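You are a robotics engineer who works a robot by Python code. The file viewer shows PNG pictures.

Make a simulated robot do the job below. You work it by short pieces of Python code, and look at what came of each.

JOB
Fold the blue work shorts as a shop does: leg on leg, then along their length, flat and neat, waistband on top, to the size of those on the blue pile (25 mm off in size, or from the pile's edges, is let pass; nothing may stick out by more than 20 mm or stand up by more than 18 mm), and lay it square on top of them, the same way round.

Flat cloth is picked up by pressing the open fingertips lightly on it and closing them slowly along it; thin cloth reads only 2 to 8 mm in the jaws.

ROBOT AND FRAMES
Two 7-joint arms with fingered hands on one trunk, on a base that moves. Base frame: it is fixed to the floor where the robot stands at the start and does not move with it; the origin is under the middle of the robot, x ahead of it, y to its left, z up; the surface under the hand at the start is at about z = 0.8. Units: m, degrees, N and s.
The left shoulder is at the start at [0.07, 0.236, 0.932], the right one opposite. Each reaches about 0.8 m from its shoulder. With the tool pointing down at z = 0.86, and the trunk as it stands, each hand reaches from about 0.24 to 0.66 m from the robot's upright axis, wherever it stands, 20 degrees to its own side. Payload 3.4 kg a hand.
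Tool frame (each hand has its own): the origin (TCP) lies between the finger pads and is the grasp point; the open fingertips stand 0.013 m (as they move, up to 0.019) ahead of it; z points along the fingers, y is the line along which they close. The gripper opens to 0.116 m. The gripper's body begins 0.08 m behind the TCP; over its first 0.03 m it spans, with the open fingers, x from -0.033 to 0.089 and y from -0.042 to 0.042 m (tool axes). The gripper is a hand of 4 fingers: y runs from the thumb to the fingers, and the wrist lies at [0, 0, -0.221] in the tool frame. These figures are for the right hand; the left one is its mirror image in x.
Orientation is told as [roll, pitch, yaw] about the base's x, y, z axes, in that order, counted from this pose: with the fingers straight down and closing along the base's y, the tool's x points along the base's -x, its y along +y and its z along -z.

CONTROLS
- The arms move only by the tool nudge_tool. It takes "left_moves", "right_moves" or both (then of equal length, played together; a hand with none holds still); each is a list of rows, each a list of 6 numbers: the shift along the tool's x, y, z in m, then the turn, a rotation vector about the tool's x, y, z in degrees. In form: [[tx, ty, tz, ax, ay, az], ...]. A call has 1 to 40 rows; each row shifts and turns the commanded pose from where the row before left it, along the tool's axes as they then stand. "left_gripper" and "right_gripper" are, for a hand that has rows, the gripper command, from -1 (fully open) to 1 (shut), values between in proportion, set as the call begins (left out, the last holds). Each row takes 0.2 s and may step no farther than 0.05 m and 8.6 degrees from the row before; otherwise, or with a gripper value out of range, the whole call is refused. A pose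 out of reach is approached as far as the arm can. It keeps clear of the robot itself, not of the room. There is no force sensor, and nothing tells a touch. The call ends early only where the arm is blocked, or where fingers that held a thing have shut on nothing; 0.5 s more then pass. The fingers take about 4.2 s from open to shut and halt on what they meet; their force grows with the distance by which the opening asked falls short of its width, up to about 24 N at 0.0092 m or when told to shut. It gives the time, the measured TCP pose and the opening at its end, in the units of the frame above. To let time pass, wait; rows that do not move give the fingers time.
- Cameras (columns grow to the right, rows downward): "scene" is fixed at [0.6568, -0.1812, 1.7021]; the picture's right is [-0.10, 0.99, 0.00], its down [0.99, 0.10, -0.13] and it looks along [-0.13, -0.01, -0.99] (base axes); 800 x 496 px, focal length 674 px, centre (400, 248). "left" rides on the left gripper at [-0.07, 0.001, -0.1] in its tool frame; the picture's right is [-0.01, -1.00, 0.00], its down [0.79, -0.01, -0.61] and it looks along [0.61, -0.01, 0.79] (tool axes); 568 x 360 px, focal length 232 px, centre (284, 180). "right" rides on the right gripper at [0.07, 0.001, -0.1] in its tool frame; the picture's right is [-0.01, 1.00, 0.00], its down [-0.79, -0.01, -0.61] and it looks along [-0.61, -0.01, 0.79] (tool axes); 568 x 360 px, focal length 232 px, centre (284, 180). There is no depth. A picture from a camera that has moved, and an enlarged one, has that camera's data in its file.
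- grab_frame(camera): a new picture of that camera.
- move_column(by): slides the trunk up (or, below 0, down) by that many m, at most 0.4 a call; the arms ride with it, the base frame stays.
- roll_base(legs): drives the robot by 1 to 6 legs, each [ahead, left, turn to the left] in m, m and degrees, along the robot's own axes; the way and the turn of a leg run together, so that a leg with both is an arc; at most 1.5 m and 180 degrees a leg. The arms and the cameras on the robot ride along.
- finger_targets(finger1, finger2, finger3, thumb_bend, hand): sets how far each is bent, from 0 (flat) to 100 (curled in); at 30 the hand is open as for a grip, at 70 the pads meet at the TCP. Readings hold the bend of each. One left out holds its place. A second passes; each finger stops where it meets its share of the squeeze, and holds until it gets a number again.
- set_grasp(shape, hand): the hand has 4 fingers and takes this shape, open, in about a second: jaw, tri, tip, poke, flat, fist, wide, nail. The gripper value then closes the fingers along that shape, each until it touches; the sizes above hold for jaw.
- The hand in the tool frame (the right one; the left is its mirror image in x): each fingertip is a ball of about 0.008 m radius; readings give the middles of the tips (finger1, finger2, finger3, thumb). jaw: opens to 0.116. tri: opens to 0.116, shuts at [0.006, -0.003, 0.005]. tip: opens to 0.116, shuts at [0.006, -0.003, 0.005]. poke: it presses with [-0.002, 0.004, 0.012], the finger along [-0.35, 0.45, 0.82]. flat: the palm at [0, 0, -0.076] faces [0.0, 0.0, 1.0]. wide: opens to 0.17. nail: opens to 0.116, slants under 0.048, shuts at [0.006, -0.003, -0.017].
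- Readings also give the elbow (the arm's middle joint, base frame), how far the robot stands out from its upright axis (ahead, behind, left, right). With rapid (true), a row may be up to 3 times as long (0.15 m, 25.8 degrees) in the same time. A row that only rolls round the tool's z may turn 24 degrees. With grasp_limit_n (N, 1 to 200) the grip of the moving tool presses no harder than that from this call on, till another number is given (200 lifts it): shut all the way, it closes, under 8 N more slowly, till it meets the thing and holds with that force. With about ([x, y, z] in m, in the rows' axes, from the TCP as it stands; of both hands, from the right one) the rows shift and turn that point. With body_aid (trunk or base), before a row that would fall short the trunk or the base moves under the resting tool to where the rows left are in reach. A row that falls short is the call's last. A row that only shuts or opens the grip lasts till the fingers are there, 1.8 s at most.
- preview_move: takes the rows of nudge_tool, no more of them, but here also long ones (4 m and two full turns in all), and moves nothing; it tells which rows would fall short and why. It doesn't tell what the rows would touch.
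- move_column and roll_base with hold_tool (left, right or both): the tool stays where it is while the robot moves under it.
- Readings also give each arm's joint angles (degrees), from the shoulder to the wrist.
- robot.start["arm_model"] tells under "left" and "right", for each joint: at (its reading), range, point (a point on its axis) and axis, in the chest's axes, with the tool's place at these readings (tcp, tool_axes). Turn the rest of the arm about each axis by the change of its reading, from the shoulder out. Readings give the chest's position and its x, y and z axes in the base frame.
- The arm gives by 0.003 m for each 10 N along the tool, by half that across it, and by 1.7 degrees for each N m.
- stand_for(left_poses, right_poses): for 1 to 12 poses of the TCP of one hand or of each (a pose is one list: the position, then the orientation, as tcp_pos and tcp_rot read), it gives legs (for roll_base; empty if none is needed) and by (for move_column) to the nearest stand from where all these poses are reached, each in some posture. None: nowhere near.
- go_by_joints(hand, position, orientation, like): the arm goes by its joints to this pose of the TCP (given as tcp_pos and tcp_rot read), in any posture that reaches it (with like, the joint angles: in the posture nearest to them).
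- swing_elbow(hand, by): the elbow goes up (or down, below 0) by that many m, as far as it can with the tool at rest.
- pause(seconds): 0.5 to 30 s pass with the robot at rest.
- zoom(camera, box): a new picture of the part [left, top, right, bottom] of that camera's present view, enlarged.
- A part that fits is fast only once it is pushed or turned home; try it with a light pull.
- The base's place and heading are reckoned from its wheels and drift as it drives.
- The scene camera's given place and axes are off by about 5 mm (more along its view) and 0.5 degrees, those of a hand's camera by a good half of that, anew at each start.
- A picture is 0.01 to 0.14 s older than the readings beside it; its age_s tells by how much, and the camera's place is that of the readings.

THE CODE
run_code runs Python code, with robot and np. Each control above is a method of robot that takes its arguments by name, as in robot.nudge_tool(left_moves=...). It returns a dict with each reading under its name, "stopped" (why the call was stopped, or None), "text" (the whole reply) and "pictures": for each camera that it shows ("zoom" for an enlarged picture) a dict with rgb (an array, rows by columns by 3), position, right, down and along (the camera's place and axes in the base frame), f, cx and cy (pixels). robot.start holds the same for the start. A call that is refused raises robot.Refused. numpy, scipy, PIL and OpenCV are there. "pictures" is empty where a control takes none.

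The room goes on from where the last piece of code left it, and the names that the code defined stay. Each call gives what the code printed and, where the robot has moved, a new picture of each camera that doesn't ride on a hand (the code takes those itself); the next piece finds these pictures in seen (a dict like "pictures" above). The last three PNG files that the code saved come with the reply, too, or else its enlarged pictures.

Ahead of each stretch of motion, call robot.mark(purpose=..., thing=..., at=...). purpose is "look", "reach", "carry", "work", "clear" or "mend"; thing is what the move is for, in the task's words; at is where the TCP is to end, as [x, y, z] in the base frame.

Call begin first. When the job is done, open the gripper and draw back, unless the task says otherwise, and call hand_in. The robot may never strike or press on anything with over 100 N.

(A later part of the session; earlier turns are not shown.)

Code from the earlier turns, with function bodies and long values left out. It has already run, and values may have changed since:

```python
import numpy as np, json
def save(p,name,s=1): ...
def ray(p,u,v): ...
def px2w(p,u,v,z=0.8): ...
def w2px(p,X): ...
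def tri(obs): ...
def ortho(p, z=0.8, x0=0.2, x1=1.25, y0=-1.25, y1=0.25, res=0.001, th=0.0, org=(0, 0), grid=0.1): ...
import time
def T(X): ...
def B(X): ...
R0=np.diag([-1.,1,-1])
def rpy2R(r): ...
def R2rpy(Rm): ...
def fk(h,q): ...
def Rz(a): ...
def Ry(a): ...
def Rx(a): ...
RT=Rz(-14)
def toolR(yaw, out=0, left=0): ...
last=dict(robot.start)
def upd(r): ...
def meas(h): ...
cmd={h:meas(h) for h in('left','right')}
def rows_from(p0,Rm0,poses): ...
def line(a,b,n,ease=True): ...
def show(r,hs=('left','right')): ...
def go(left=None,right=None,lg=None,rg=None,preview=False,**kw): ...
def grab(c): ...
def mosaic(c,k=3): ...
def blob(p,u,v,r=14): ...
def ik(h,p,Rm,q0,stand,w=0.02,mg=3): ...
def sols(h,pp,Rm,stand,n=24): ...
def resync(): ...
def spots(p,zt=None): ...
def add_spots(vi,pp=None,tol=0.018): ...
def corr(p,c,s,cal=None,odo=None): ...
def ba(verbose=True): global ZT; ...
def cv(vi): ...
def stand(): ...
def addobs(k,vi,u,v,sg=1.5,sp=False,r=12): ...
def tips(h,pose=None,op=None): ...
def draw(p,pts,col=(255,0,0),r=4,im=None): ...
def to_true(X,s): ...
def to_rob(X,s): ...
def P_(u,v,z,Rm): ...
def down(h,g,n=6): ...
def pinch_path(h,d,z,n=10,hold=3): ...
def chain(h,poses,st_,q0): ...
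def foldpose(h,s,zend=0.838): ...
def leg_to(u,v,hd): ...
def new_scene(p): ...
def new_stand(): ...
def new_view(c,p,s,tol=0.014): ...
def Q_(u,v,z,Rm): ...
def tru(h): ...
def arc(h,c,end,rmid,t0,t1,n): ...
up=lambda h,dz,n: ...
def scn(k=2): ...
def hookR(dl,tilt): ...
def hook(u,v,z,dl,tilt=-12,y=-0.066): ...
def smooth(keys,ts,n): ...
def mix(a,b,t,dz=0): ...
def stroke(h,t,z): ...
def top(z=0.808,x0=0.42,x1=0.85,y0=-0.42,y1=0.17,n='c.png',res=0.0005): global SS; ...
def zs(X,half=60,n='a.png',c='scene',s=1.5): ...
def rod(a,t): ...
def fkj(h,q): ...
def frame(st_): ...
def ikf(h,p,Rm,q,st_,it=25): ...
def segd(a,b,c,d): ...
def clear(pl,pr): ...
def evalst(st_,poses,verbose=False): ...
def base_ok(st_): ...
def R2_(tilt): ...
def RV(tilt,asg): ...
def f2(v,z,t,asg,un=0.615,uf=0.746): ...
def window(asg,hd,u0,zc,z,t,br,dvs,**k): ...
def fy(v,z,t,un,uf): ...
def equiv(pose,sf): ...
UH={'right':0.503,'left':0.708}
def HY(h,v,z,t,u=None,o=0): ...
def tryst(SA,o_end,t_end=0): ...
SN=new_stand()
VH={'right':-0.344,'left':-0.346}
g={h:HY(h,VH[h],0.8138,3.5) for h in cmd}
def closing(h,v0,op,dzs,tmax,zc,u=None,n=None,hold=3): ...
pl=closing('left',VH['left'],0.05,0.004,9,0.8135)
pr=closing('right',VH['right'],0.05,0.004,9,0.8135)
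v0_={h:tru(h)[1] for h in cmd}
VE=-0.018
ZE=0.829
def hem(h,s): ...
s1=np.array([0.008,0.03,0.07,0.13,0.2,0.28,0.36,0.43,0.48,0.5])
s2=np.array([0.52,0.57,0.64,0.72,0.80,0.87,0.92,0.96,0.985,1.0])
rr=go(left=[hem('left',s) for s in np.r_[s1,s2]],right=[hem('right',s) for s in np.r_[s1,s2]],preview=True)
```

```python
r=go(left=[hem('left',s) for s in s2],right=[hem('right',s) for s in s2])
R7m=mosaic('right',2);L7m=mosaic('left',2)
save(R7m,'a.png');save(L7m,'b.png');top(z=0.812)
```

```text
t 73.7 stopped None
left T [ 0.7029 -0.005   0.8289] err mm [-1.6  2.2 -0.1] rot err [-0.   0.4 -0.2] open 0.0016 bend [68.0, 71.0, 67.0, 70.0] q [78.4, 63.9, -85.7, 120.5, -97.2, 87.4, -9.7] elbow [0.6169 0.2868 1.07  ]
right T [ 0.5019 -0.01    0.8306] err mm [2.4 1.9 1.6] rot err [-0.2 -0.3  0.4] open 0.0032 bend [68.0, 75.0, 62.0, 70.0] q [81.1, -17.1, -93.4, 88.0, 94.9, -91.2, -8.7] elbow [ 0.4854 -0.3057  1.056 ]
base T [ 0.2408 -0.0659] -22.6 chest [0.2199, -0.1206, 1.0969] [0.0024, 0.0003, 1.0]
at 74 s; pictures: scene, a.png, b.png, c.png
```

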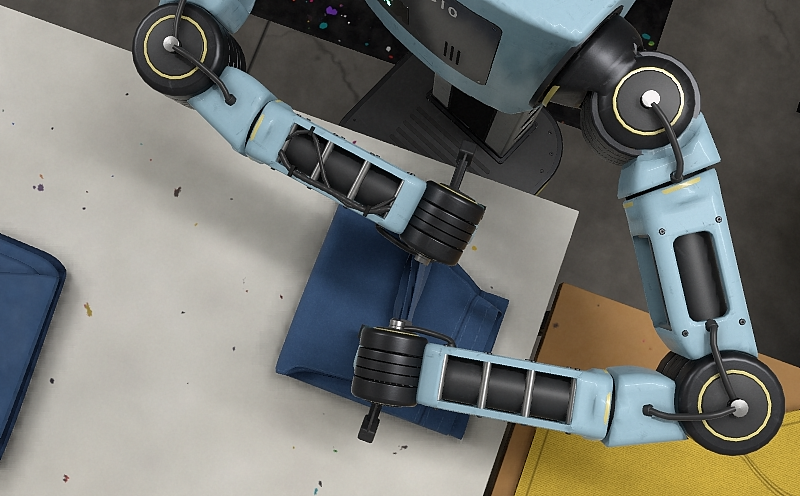

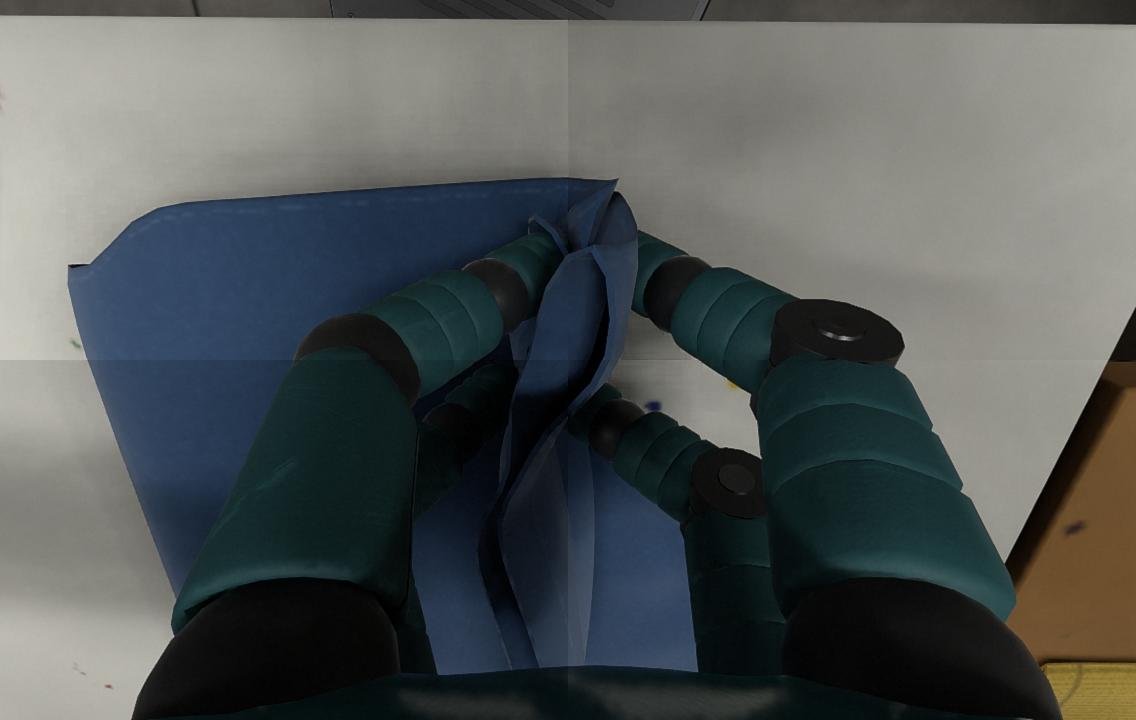

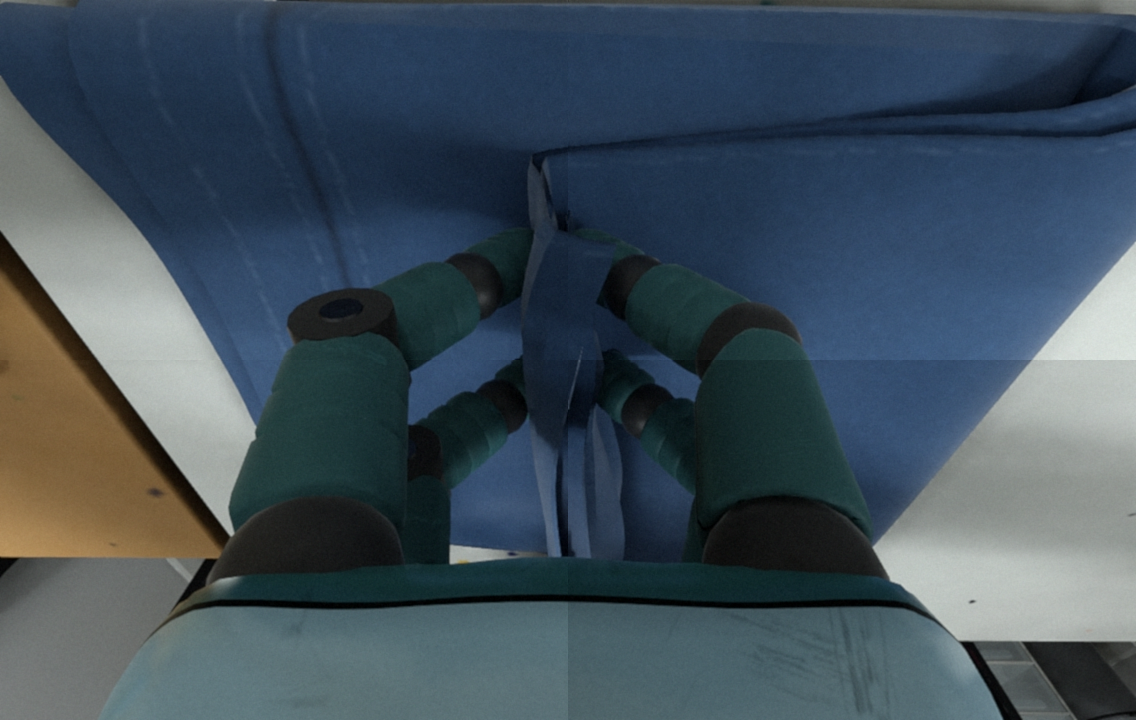

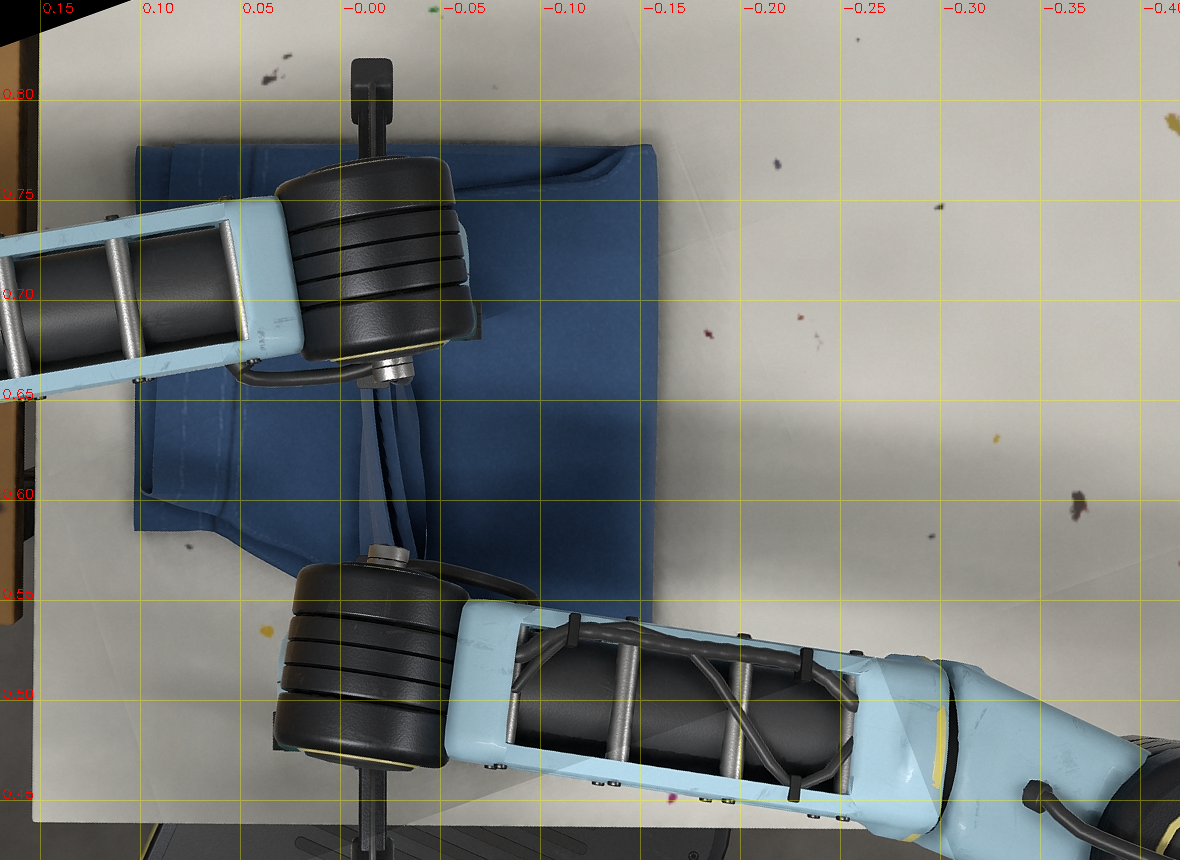

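```python
def wipe(h,zb,vend=0.052,op=0.05,tl=23,n=12):
    out=[];v0=tru(h)[1]-0.009;z0=0.824
    for i in range(1,n+1):
        t=i/n;o_=min(op,0.002+0.0276*0.2*i);s=0.35*t+0.65*(3*t*t-2*t**3)
        Rm=RT@Rx(tl*s)@Ry(14 if h=='right' else 0)@R0
        tip=B([UH[h],v0+(vend-v0)*s,z0+(zb-z0)*min(1,t*3)]);p=T(tip-Rm@np.array([0,-0.008-o_/2,0.005]))
        out.append(Q_(*p,Rm))
    return out
resync()
pl,pr=wipe('left',0.8225),wipe('right',0.8205)
rr=go(left=pl,right=pr,preview=True)
if 'every row' in rr['text']:
    robot.mark(purpose='work',thing='let go and smooth the hems of the shorts flat',at=list(map(float,pr[-1][0])))
    r=go(left=pl,right=pr,lg=0.12,rg=0.12)
    save(mosaic('right',2),'a.png');save(mosaic('left',2),'b.png');top(z=0.812)
```

```text
every row is in reach
left fingertips at the last pose, as now bent (base frame): [[0.726, -0.076, 0.839], [0.688, -0.073, 0.838], [0.684, -0.09, 0.831], [0.723, -0.091, 0.832]]
right fingertips at the last pose, as now bent (base frame): [[0.487, -0.024, 0.841], [0.521, -0.042, 0.831], [0.517, -0.058, 0.822], [0.484, -0.04, 0.834]]
t 77.4 stopped None
left T [0.7044 0.0907 0.8393] err mm [ 2.1 -0.5 -0.7] rot err [-0.2 -0.4  0. ] open 0.0344 bend [59.0, 59.0, 60.0, 58.0] q [80.8, 66.0, -89.8, 121.2, -102.2, 107.3, -11.0] elbow [0.6121 0.2938 1.075 ]
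right T [0.4976 0.0847 0.8369] err mm [-0.9 -1.9 -1. ] rot err [-0.1  0.3 -0.5] open 0.0256 bend [62.0, 62.0, 60.0, 61.0] q [72.6, -18.8, -90.3, 85.8, 91.5, -74.4, -14.2] elbow [ 0.4786 -0.295   1.022 ]
base T [ 0.2408 -0.0659] -22.6 chest [0.2203, -0.1209, 1.097] [0.0029, 0.0, 1.0]
at 77 s; pictures: scene, a.png, b.png, c.png
```

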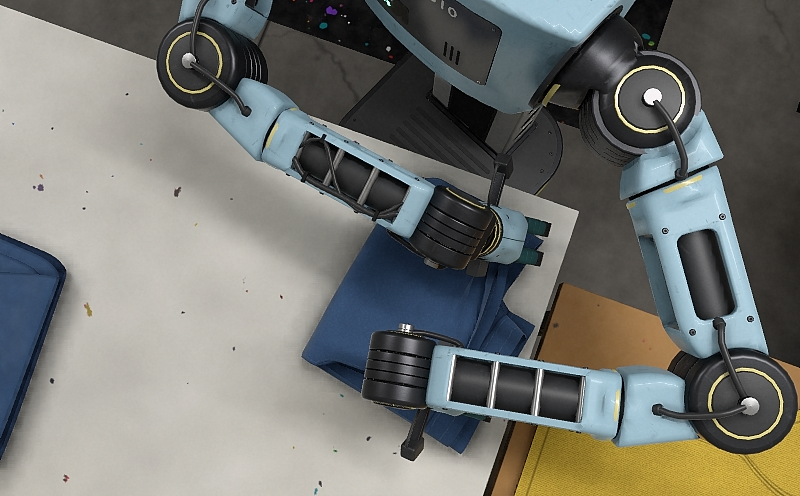

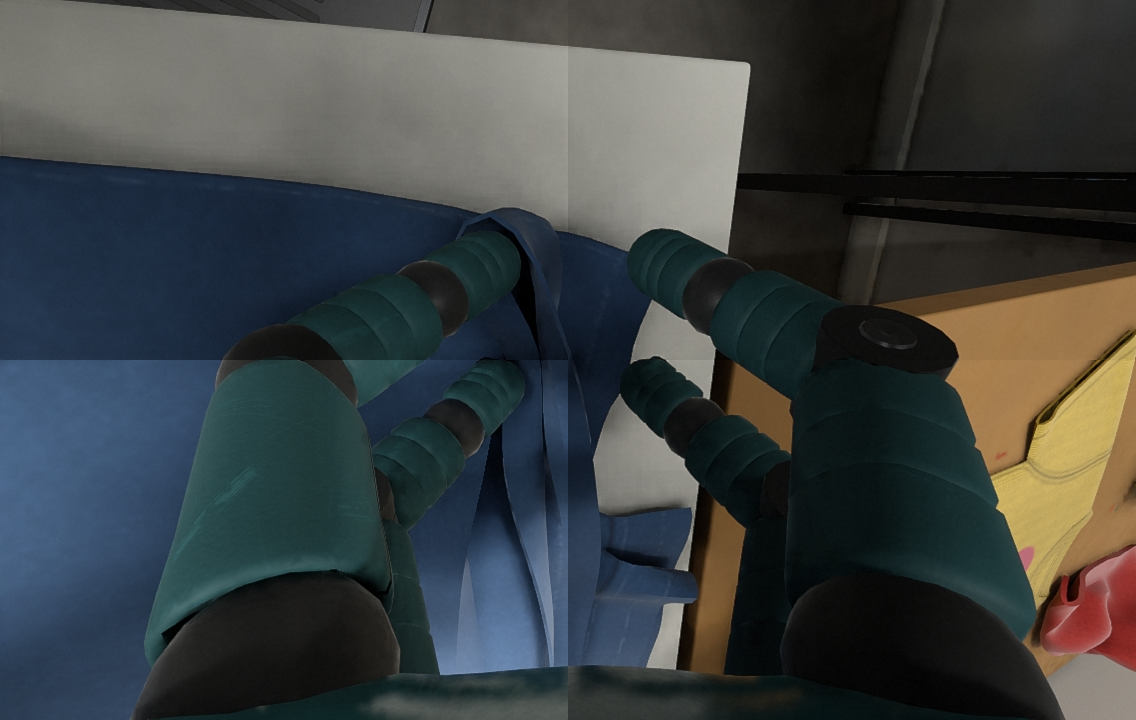

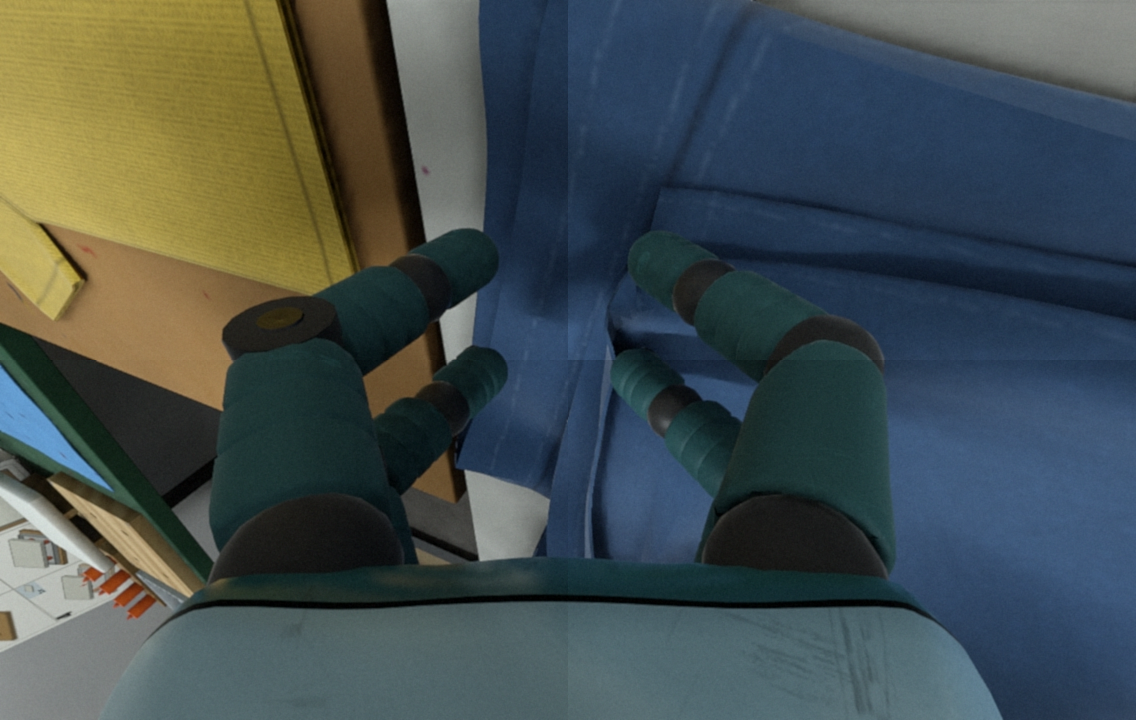

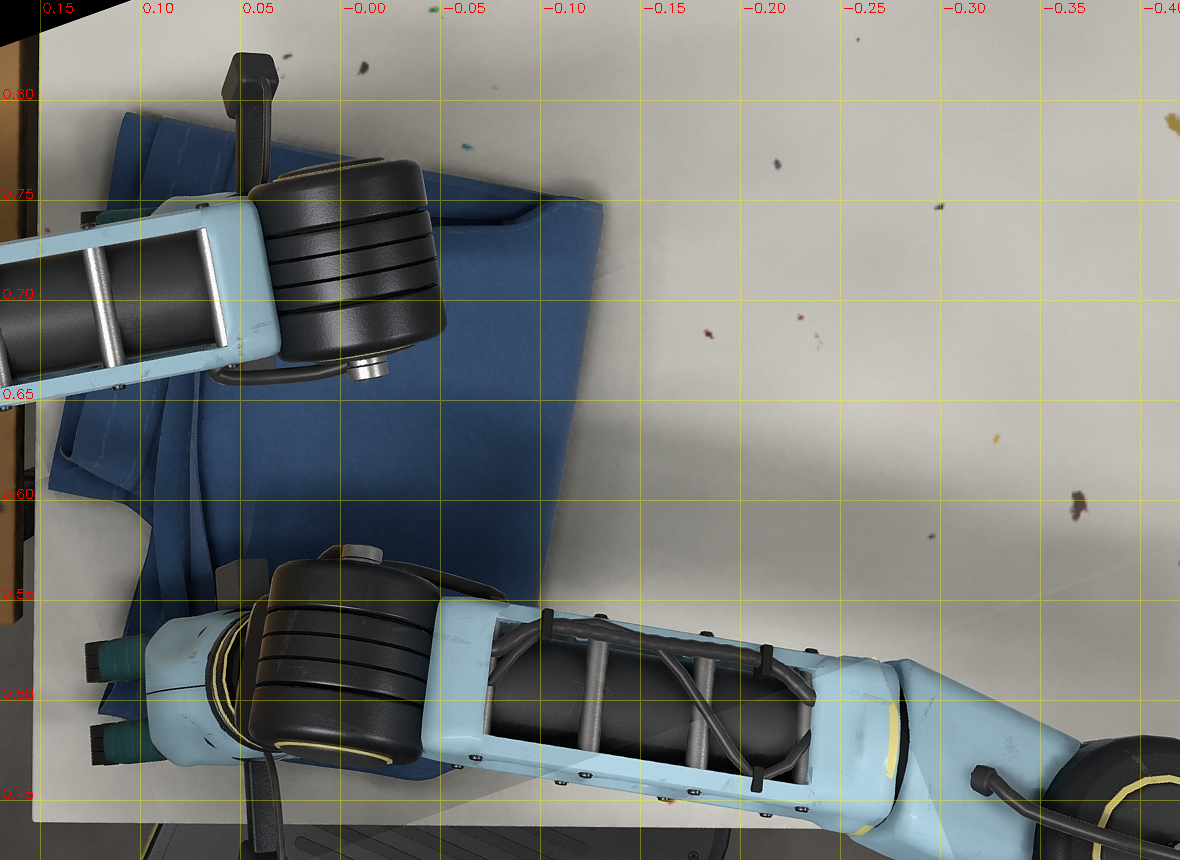

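```python
save(robot.zoom(camera='right',box=[190,80,380,260])['pictures']['zoom'],'a.png',2)
save(robot.zoom(camera='left',box=[230,70,420,270])['pictures']['zoom'],'b.png',2)
r=robot.grab_frame(camera='right');print(r['text']);save(r['pictures']['right'],'c.png',2)
```

```text
taken
at 77 s; pictures: a.png, b.png, c.png
```

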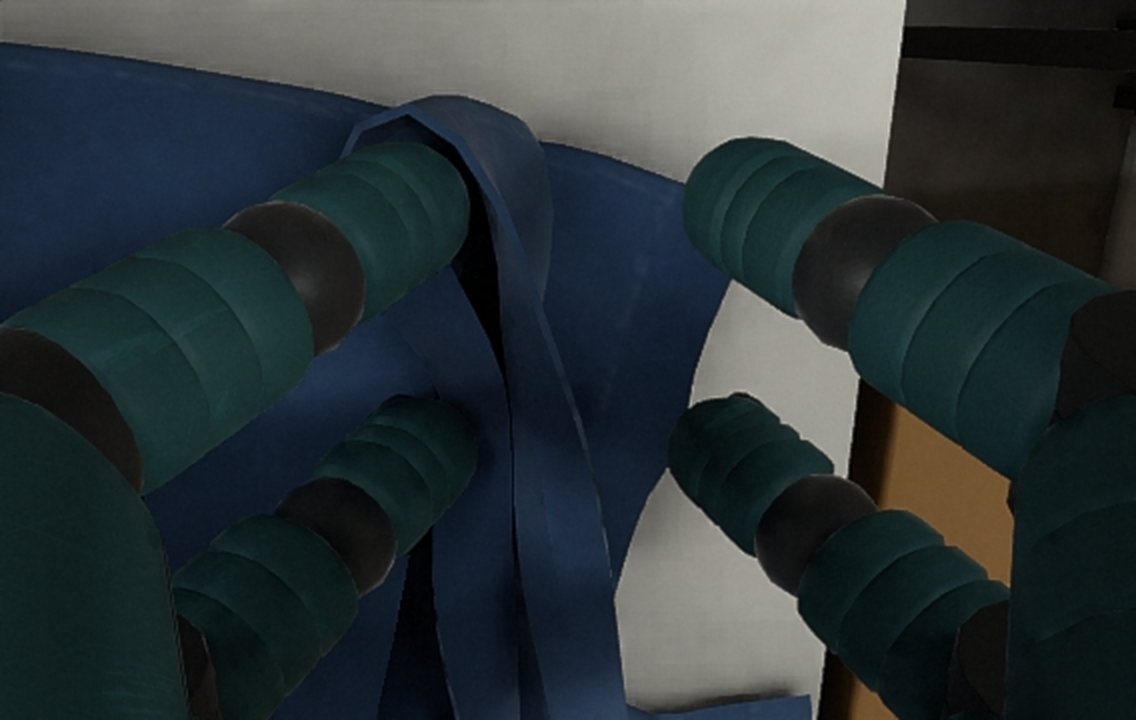

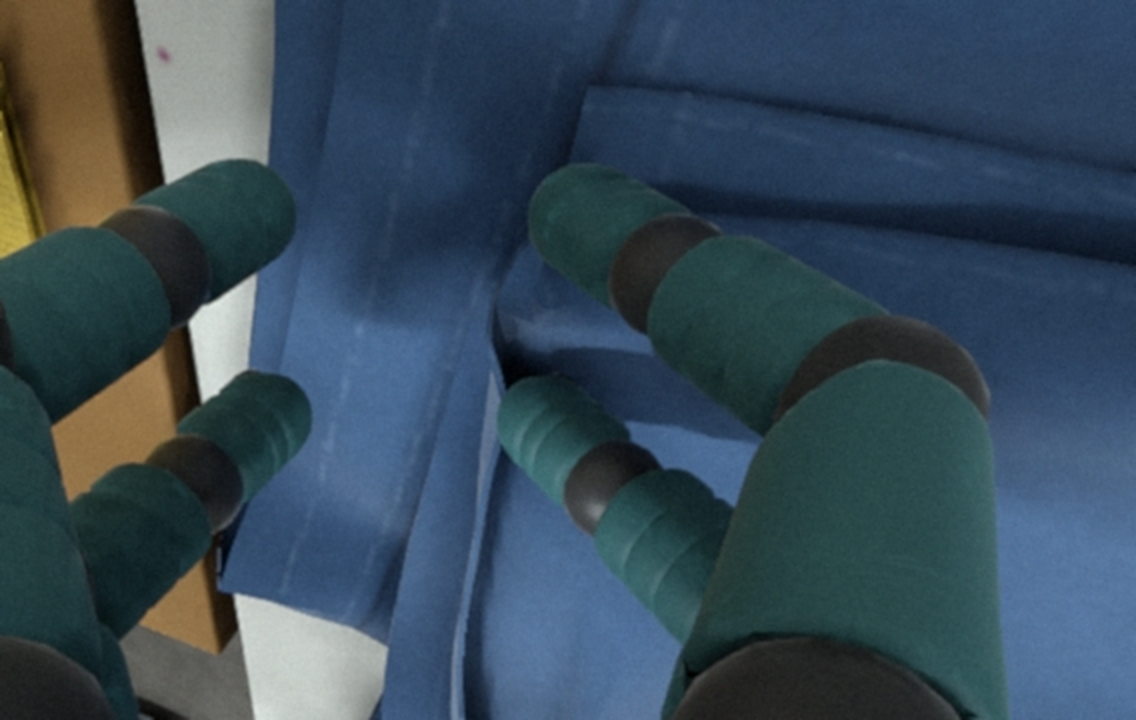

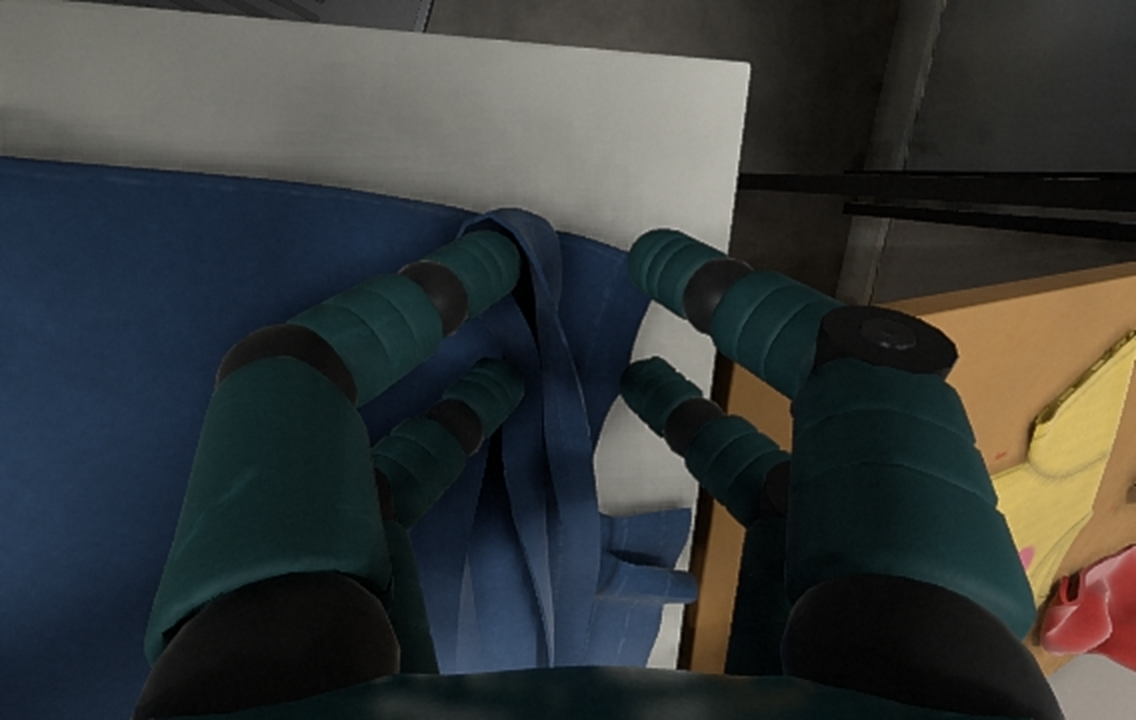

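```python
Rc=corr(grab('right'),'right',SN);Lc=corr(grab('left'),'left',SN)
print('far inner-leg corner',T(px2w(Lc,662/2,187/2,0.812)),'far outer-leg edge',T(px2w(Lc,720/2,262/2,0.82)),T(px2w(Lc,612/2,310/2,0.82)))
print('near inner-leg hem',T(px2w(Rc,655/2,262/2,0.803)),T(px2w(Rc,620/2,390/2,0.803)),T(px2w(Rc,596/2,460/2,0.803)))
for h in cmd: print(h,T(to_true(tips(h),SN)))
PA=-10.7;F0=np.array([0.749,-0.131])
def pk(a,b): # a: toward the robot from the far edge, b: from the fold toward the waistband
    return F0+(Rz(PA)[:2,:2]@[-a,b])
for nm,X in (('nearhem',(0.493,0.12)),('wbN',(0.605,0.146)),('wbF',(0.794,0.107))): print(nm,Rz(-PA)[:2,:2]@(np.array(X)-F0))
def g2(b,z,t,an=0.262,af=0.075,o=0,of=0):
    return {'right':(B([*pk(an,b),z]),RT@Rz(PA)@Rx(t)@Ry(-o)@R0),'left':(B([*pk(af,b),z]),RT@Rz(PA)@Rx(t)@Ry(-of)@R0)}
M4=[g2(0.2,0.82,-3),g2(0.09,0.92,0),g2(-0.03,0.96,0,of=10),g2(0.14,0.83,0),g2(0.22,0.835,15)]
K3=[g2(-0.015,0.82,20,0.24,0.04),g2(-0.02,0.92,5,0.24,0.04)]
t0=time.time();res=[]
for hd in (-20,-14,-8,-2,4,10):
  for u0 in (0.14,0.17,0.20,0.23,0.26):
    for v0 in (-0.16,-0.13,-0.10,-0.07,-0.04,0.0):
        s=(u0,v0,hd,1.1);b=base_ok(s)
        if b<0.025: continue
        res.append((s,b,evalst(s,M4),evalst(s,K3)))
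res.sort(key=lambda x:-min(x[2][0],x[3][0]+30))
for s,b,a,d in res[:10]: print(s,round(b,3),np.round(a,2),np.round(d,2))
evalst(res[0][0],M4+K3,True)
```

```text
far inner-leg corner [0.7457 0.0639 0.812 ] far outer-leg edge [0.7317 0.045  0.82  ] [0.711  0.0722 0.82  ]
near inner-leg hem [0.4938 0.1227 0.803 ] [0.5385 0.111  0.803 ] [0.5657 0.1017 0.803 ]
left [[0.7291 0.1039 0.8454]
 [0.6902 0.1034 0.8444]
 [0.6911 0.06   0.8266]
 [0.7278 0.0581 0.8263]]
right [[0.4835 0.0973 0.8447]
 [0.5209 0.1006 0.8365]
 [0.5202 0.0617 0.8194]
 [0.4842 0.0594 0.8284]]
nearhem [-0.2982  0.1991]
wbN [-0.1929  0.2454]
wbF [0.     0.2422]
(0.23, -0.13, 10, 1.1) 0.036 [-4.15 -0.01] [-4.86  0.05]
(0.2, -0.1, 4, 1.1) 0.038 [-12.93  -0.  ] [-8.98  0.04]
(0.2, -0.13, 10, 1.1) 0.059 [ 1.03 -0.02] [-55.28   0.05]
(0.17, -0.07, -2, 1.1) 0.045 [-34.05   0.  ] [-64.25   0.05]
(0.17, -0.04, -8, 1.1) 0.03 [-45.16   0.02] [-6.7   0.03]
(0.14, 0.0, -14, 1.1) 0.041 [-56.55   0.02] [-100.33    0.06]
(0.17, -0.1, 4, 1.1) 0.063 [-20.77  -0.01] [-110.09    0.06]
(0.23, -0.16, 10, 1.1) 0.057 [-90.91  -0.02] [5.46 0.05]
(0.2, -0.16, 10, 1.1) 0.078 [-93.85  -0.03] [4.52 0.03]
(0.23, -0.13, 4, 1.1) 0.037 [-95.32  -0.01] [5.56 0.06]
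   right [0.529 0.114 0.82 ] [ 80. -22. -91.  68.  81. -92.  22.] 4.1 elbow z 1.05
   left [0.712 0.079 0.82 ] [ 89.  34. -98.  89. -89.  80. -55.] 0.0 elbow z 1.09
     clear -0.005
   right [0.508 0.006 0.92 ] [ 98.   2. -88. 107.  98. -90.  36.] 0.0 elbow z 1.14
   left [ 0.692 -0.029  0.92 ] [102.  18. -96.  89. -79.  88. -40.] 0.0 elbow z 1.15
     clear 0.032
   right [ 0.486 -0.112  0.96 ] [108.  25. -84. 133. 110. -89.  39.] 0.0 elbow z 1.18
   left [ 0.67  -0.147  0.96 ] [110.   3. -95.  89. -80.  82. -25.] 0.0 elbow z 1.19
     clear 0.023
   right [0.518 0.055 0.83 ] [ 92.  -8. -99.  93.  91. -81.  32.] 0.0 elbow z 1.1
   left [0.701 0.02  0.83 ] [  95.   24. -103.   91.  -86.   79.  -45.] 0.0 elbow z 1.11
     clear 0.022
   right [0.532 0.134 0.835] [ 86. -12. -95.  86.  78. -72.  31.] 0.0 elbow z 1.08
   left [0.716 0.099 0.835] [  98.   27. -108.   91.  -95.   86.  -47.] 0.0 elbow z 1.12
     clear 0.016
   right [ 0.51  -0.101  0.82 ] [  83.   40. -102.  143.   61.  -69.   38.] 5.1 elbow z 1.07
   left [ 0.707 -0.138  0.82 ] [  89.  -21. -104.   52.  -94.   94.  -37.] 0.0 elbow z 1.09
     clear 0.046
   right [ 0.509 -0.106  0.92 ] [101.  29. -89. 135.  98. -84.  37.] 0.0 elbow z 1.15
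   left [ 0.706 -0.143  0.92 ] [102.  -9. -96.  64. -80.  92. -38.] 0.0 elbow z 1.15
     clear 0.046
at 77 s; pictures: none, as the robot has not moved
```

```python
resync()
def G(h,b,z,t,a=None,o=0):
    a=a if a is not None else {'right':0.235,'left':0.045}[h]
    return Q_(*pk(a,b),z,RT@Rz(PA)@Rx(t)@Ry(-o)@R0)
paths={}
for h in cmd:
    a=cmd[h];k1=(a[0]+B([0,-0.025,0.02]),a[1]);k2=(a[0]+B([0,-0.06,0.06]),a[1]);g=G(h,-0.035,0.895,20)
    paths[h]=smooth([a,k1,k2,mix(k2,g,0.55,0.02),g],[0,3,5.5,9.5,14],14)
rr=go(left=paths['left'],right=paths['right'],preview=True)
if 'every row' in rr['text']:
    robot.mark(purpose='reach',thing='folded edge of the shorts',at=list(map(float,G('right',-0.0,0.82,20)[0])))
    r=go(left=paths['left'],right=paths['right'],lg=-0.3,rg=-0.3)
    R8m=mosaic('right',2);L8m=mosaic('left',2)
    save(R8m,'a.png');save(L8m,'b.png');top(z=0.812)
```

```text
every row is in reach
left fingertips at the last pose, as now bent (base frame): [[0.669, -0.297, 0.9], [0.634, -0.282, 0.9], [0.617, -0.323, 0.884], [0.65, -0.339, 0.883]]
right fingertips at the last pose, as now bent (base frame): [[0.458, -0.21, 0.896], [0.493, -0.225, 0.897], [0.477, -0.261, 0.882], [0.444, -0.245, 0.882]]
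t 81.0 stopped None
left T [ 0.6985 -0.1471  0.8954] err mm [ 0.6 -0.6  0.4] rot err [0.  0.3 0.1] open 0.0744 bend [44.0, 44.0, 44.0, 44.0] q [102.9, 18.2, -104.3, 89.1, -80.2, 100.0, -8.4] elbow [0.6614 0.0794 1.151 ]
right T [ 0.5102 -0.1163  0.8946] err mm [-0.3 -0.9 -0.4] rot err [ 0.1 -0.   0.1] open 0.0752 bend [44.0, 44.0, 44.0, 44.0] q [80.4, 22.8, -81.7, 128.1, 85.3, -78.9, 0.9] elbow [ 0.4234 -0.4829  1.058 ]
base T [ 0.2408 -0.0659] -22.6 chest [0.2198, -0.1225, 1.0974] [0.0024, -0.0015, 1.0]
at 81 s; pictures: scene, a.png, b.png, c.png
```

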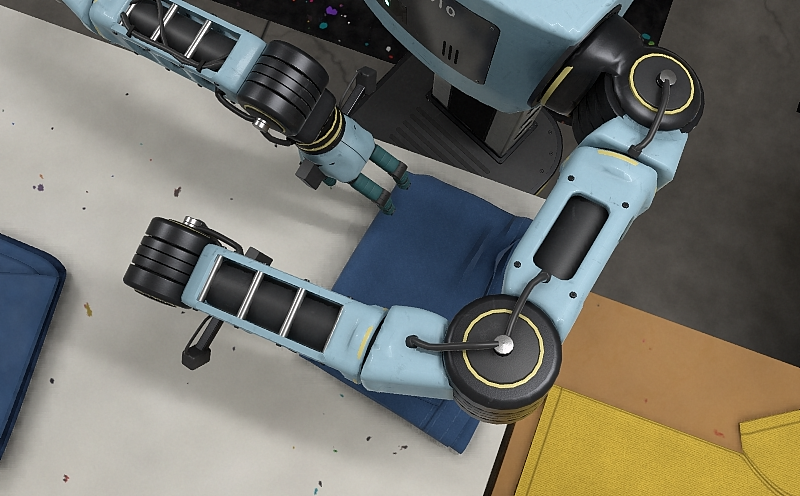

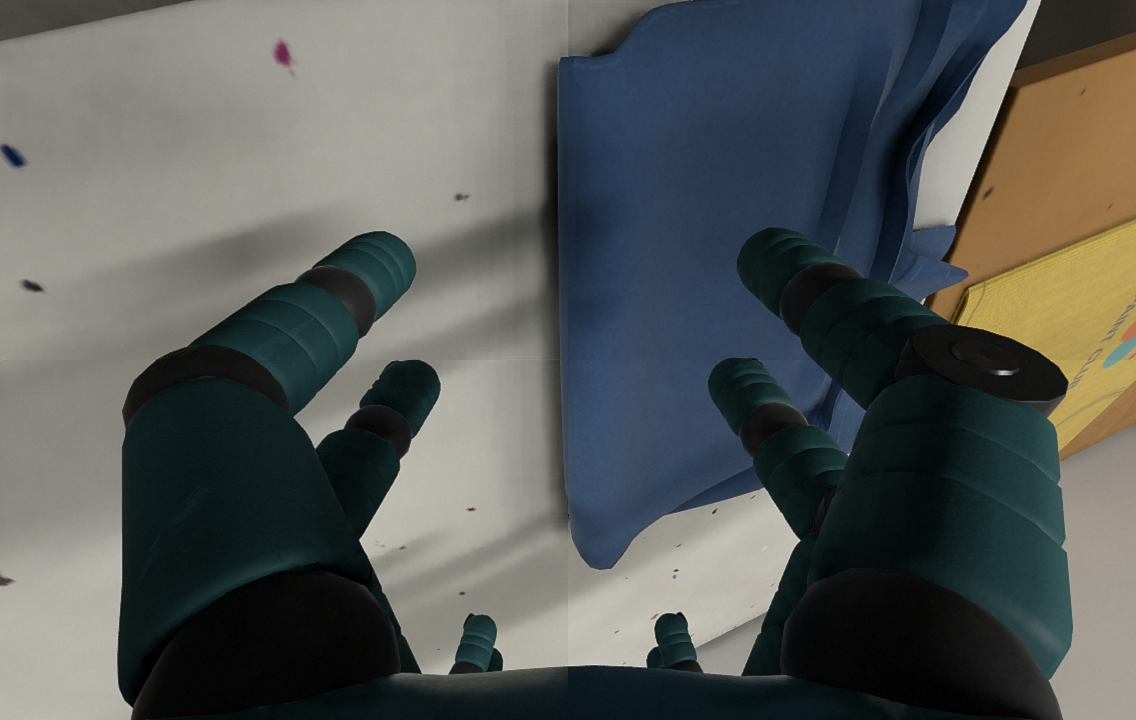

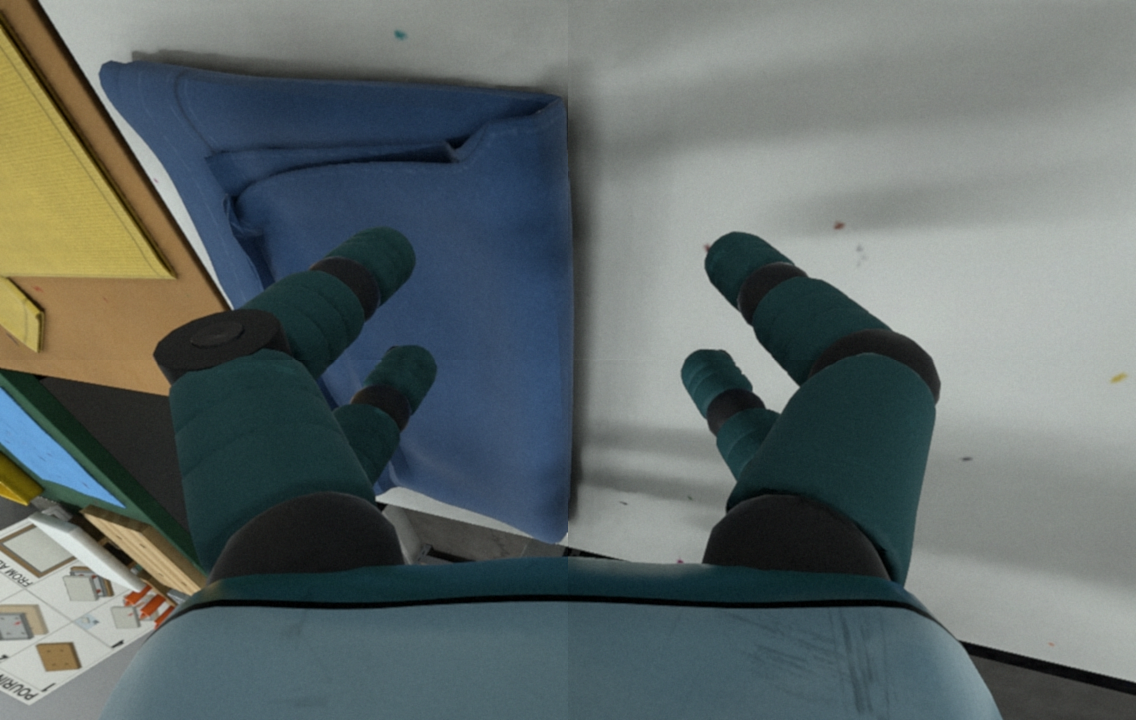

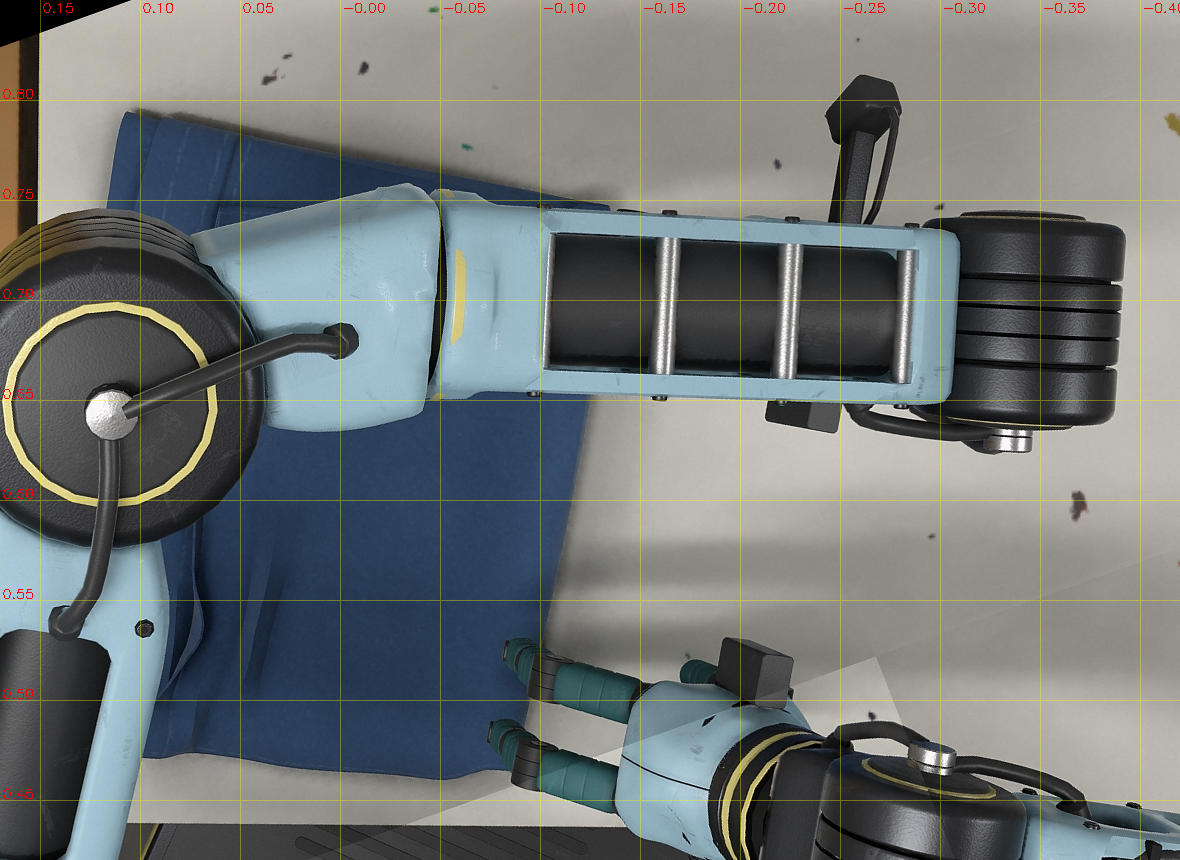

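```python
Rc=corr(R8m,'right',SN);Lc=corr(L8m,'left',SN)
save(robot.zoom(camera='right',box=[250,220,410,320])['pictures']['zoom'],'a.png',2)
save(robot.zoom(camera='left',box=[40,10,310,150])['pictures']['zoom'],'b.png',2)
def PK(X): 
    X=T(X);return np.r_[Rz(-PA)[:2,:2]@(X[:2]-F0),X[2]]
# far end profile: rays of the right camera cut with the plane of the far edge
def cutplane(p,u,v,a):
    o=PK(p['position']);q=PK(p['position']+ray(p,u,v));d=q-o;t=(a-o[0])/d[0];return o+t*d
for uv in [(569,520),(575,545),(588,565),(600,569),(612,566),(632,538),(662,516),(700,506),(760,489)]:
    print(uv,cutplane(Rc,*uv,0.0),cutplane(Rc,*uv,-0.012))
print('near end')
for uv in [(568,535),(560,542),(545,541),(520,530),(460,507),(405,488)]:
    print(uv,cutplane(Lc,*uv,-0.27),cutplane(Lc,*uv,-0.29))
for uv in [(561,58),(615,52),(655,10)]:
    print(uv,[PK(px2w(Rc,*uv,z)) for z in(0.81,0.82)])
for uv in [(567,98),(484,122),(460,150),(447,141),(205,157),(105,63)]:
    print(uv,[PK(px2w(Lc,*uv,z)) for z in(0.81,0.825,0.84)])
```

```text
(569, 520) [0.     0.0007 0.791 ] [-0.012  -0.0021  0.7986]
(575, 545) [ 0.     -0.0023  0.8111] [-0.012  -0.005   0.8179]
(588, 565) [0.     0.0006 0.8279] [-0.012  -0.0022  0.834 ]
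(600, 569) [0.     0.0071 0.8333] [-0.012   0.004   0.8392]
(612, 566) [0.     0.0155 0.8342] [-0.012   0.0121  0.8401]
(632, 538) [0.     0.0375 0.8202] [-0.012   0.0332  0.8266]
(662, 516) [0.     0.0664 0.8118] [-0.012   0.0609  0.8185]
(700, 506) [0.     0.0975 0.8141] [-0.012   0.0908  0.8208]
(760, 489) [0.     0.1501 0.8171] [-0.012   0.1413  0.8236]
near end
(568, 535) [-0.27   -0.0121  0.8172] [-0.29   -0.0082  0.8054]
(560, 542) [-0.27   -0.0087  0.8242] [-0.29   -0.0046  0.8129]
(545, 541) [-0.27    0.0014  0.8271] [-0.29    0.0062  0.816 ]
(520, 530) [-0.27    0.0213  0.8254] [-0.29    0.0275  0.8142]
(460, 507) [-0.27    0.071   0.8236] [-0.29    0.0805  0.8123]
(405, 488) [-0.27    0.1193  0.8235] [-0.29    0.132   0.8122]
(561, 58) [array([-0.2868, -0.0087,  0.81  ]), array([-0.2875, -0.0123,  0.82  ])]
(615, 52) [array([-0.288 ,  0.0106,  0.81  ]), array([-0.2887,  0.0059,  0.82  ])]
(655, 10) [array([-0.2993,  0.0245,  0.81  ]), array([-0.2993,  0.019 ,  0.82  ])]
(567, 98) [array([ 0.0008, -0.0049,  0.81  ]), array([ 0.0031, -0.0103,  0.825 ]), array([ 0.0054, -0.0157,  0.84  ])]
(484, 122) [array([-0.0099,  0.0305,  0.81  ]), array([-0.0067,  0.0221,  0.825 ]), array([-0.0036,  0.0138,  0.84  ])]
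(460, 150) [array([-0.0216,  0.0431,  0.81  ]), array([-0.0175,  0.0337,  0.825 ]), array([-0.0134,  0.0244,  0.84  ])]
(447, 141) [array([-0.0186,  0.0489,  0.81  ]), array([-0.0147,  0.0391,  0.825 ]), array([-0.0108,  0.0293,  0.84  ])]
(205, 157) [array([-0.0401,  0.2017,  0.81  ]), array([-0.0344,  0.1793,  0.825 ]), array([-0.0288,  0.1569,  0.84  ])]
(105, 63) [array([0.0008, 0.2451, 0.81  ]), array([0.0031, 0.2192, 0.825 ]), array([0.0054, 0.1932, 0.84  ])]
at 81 s; pictures: a.png, b.png
```

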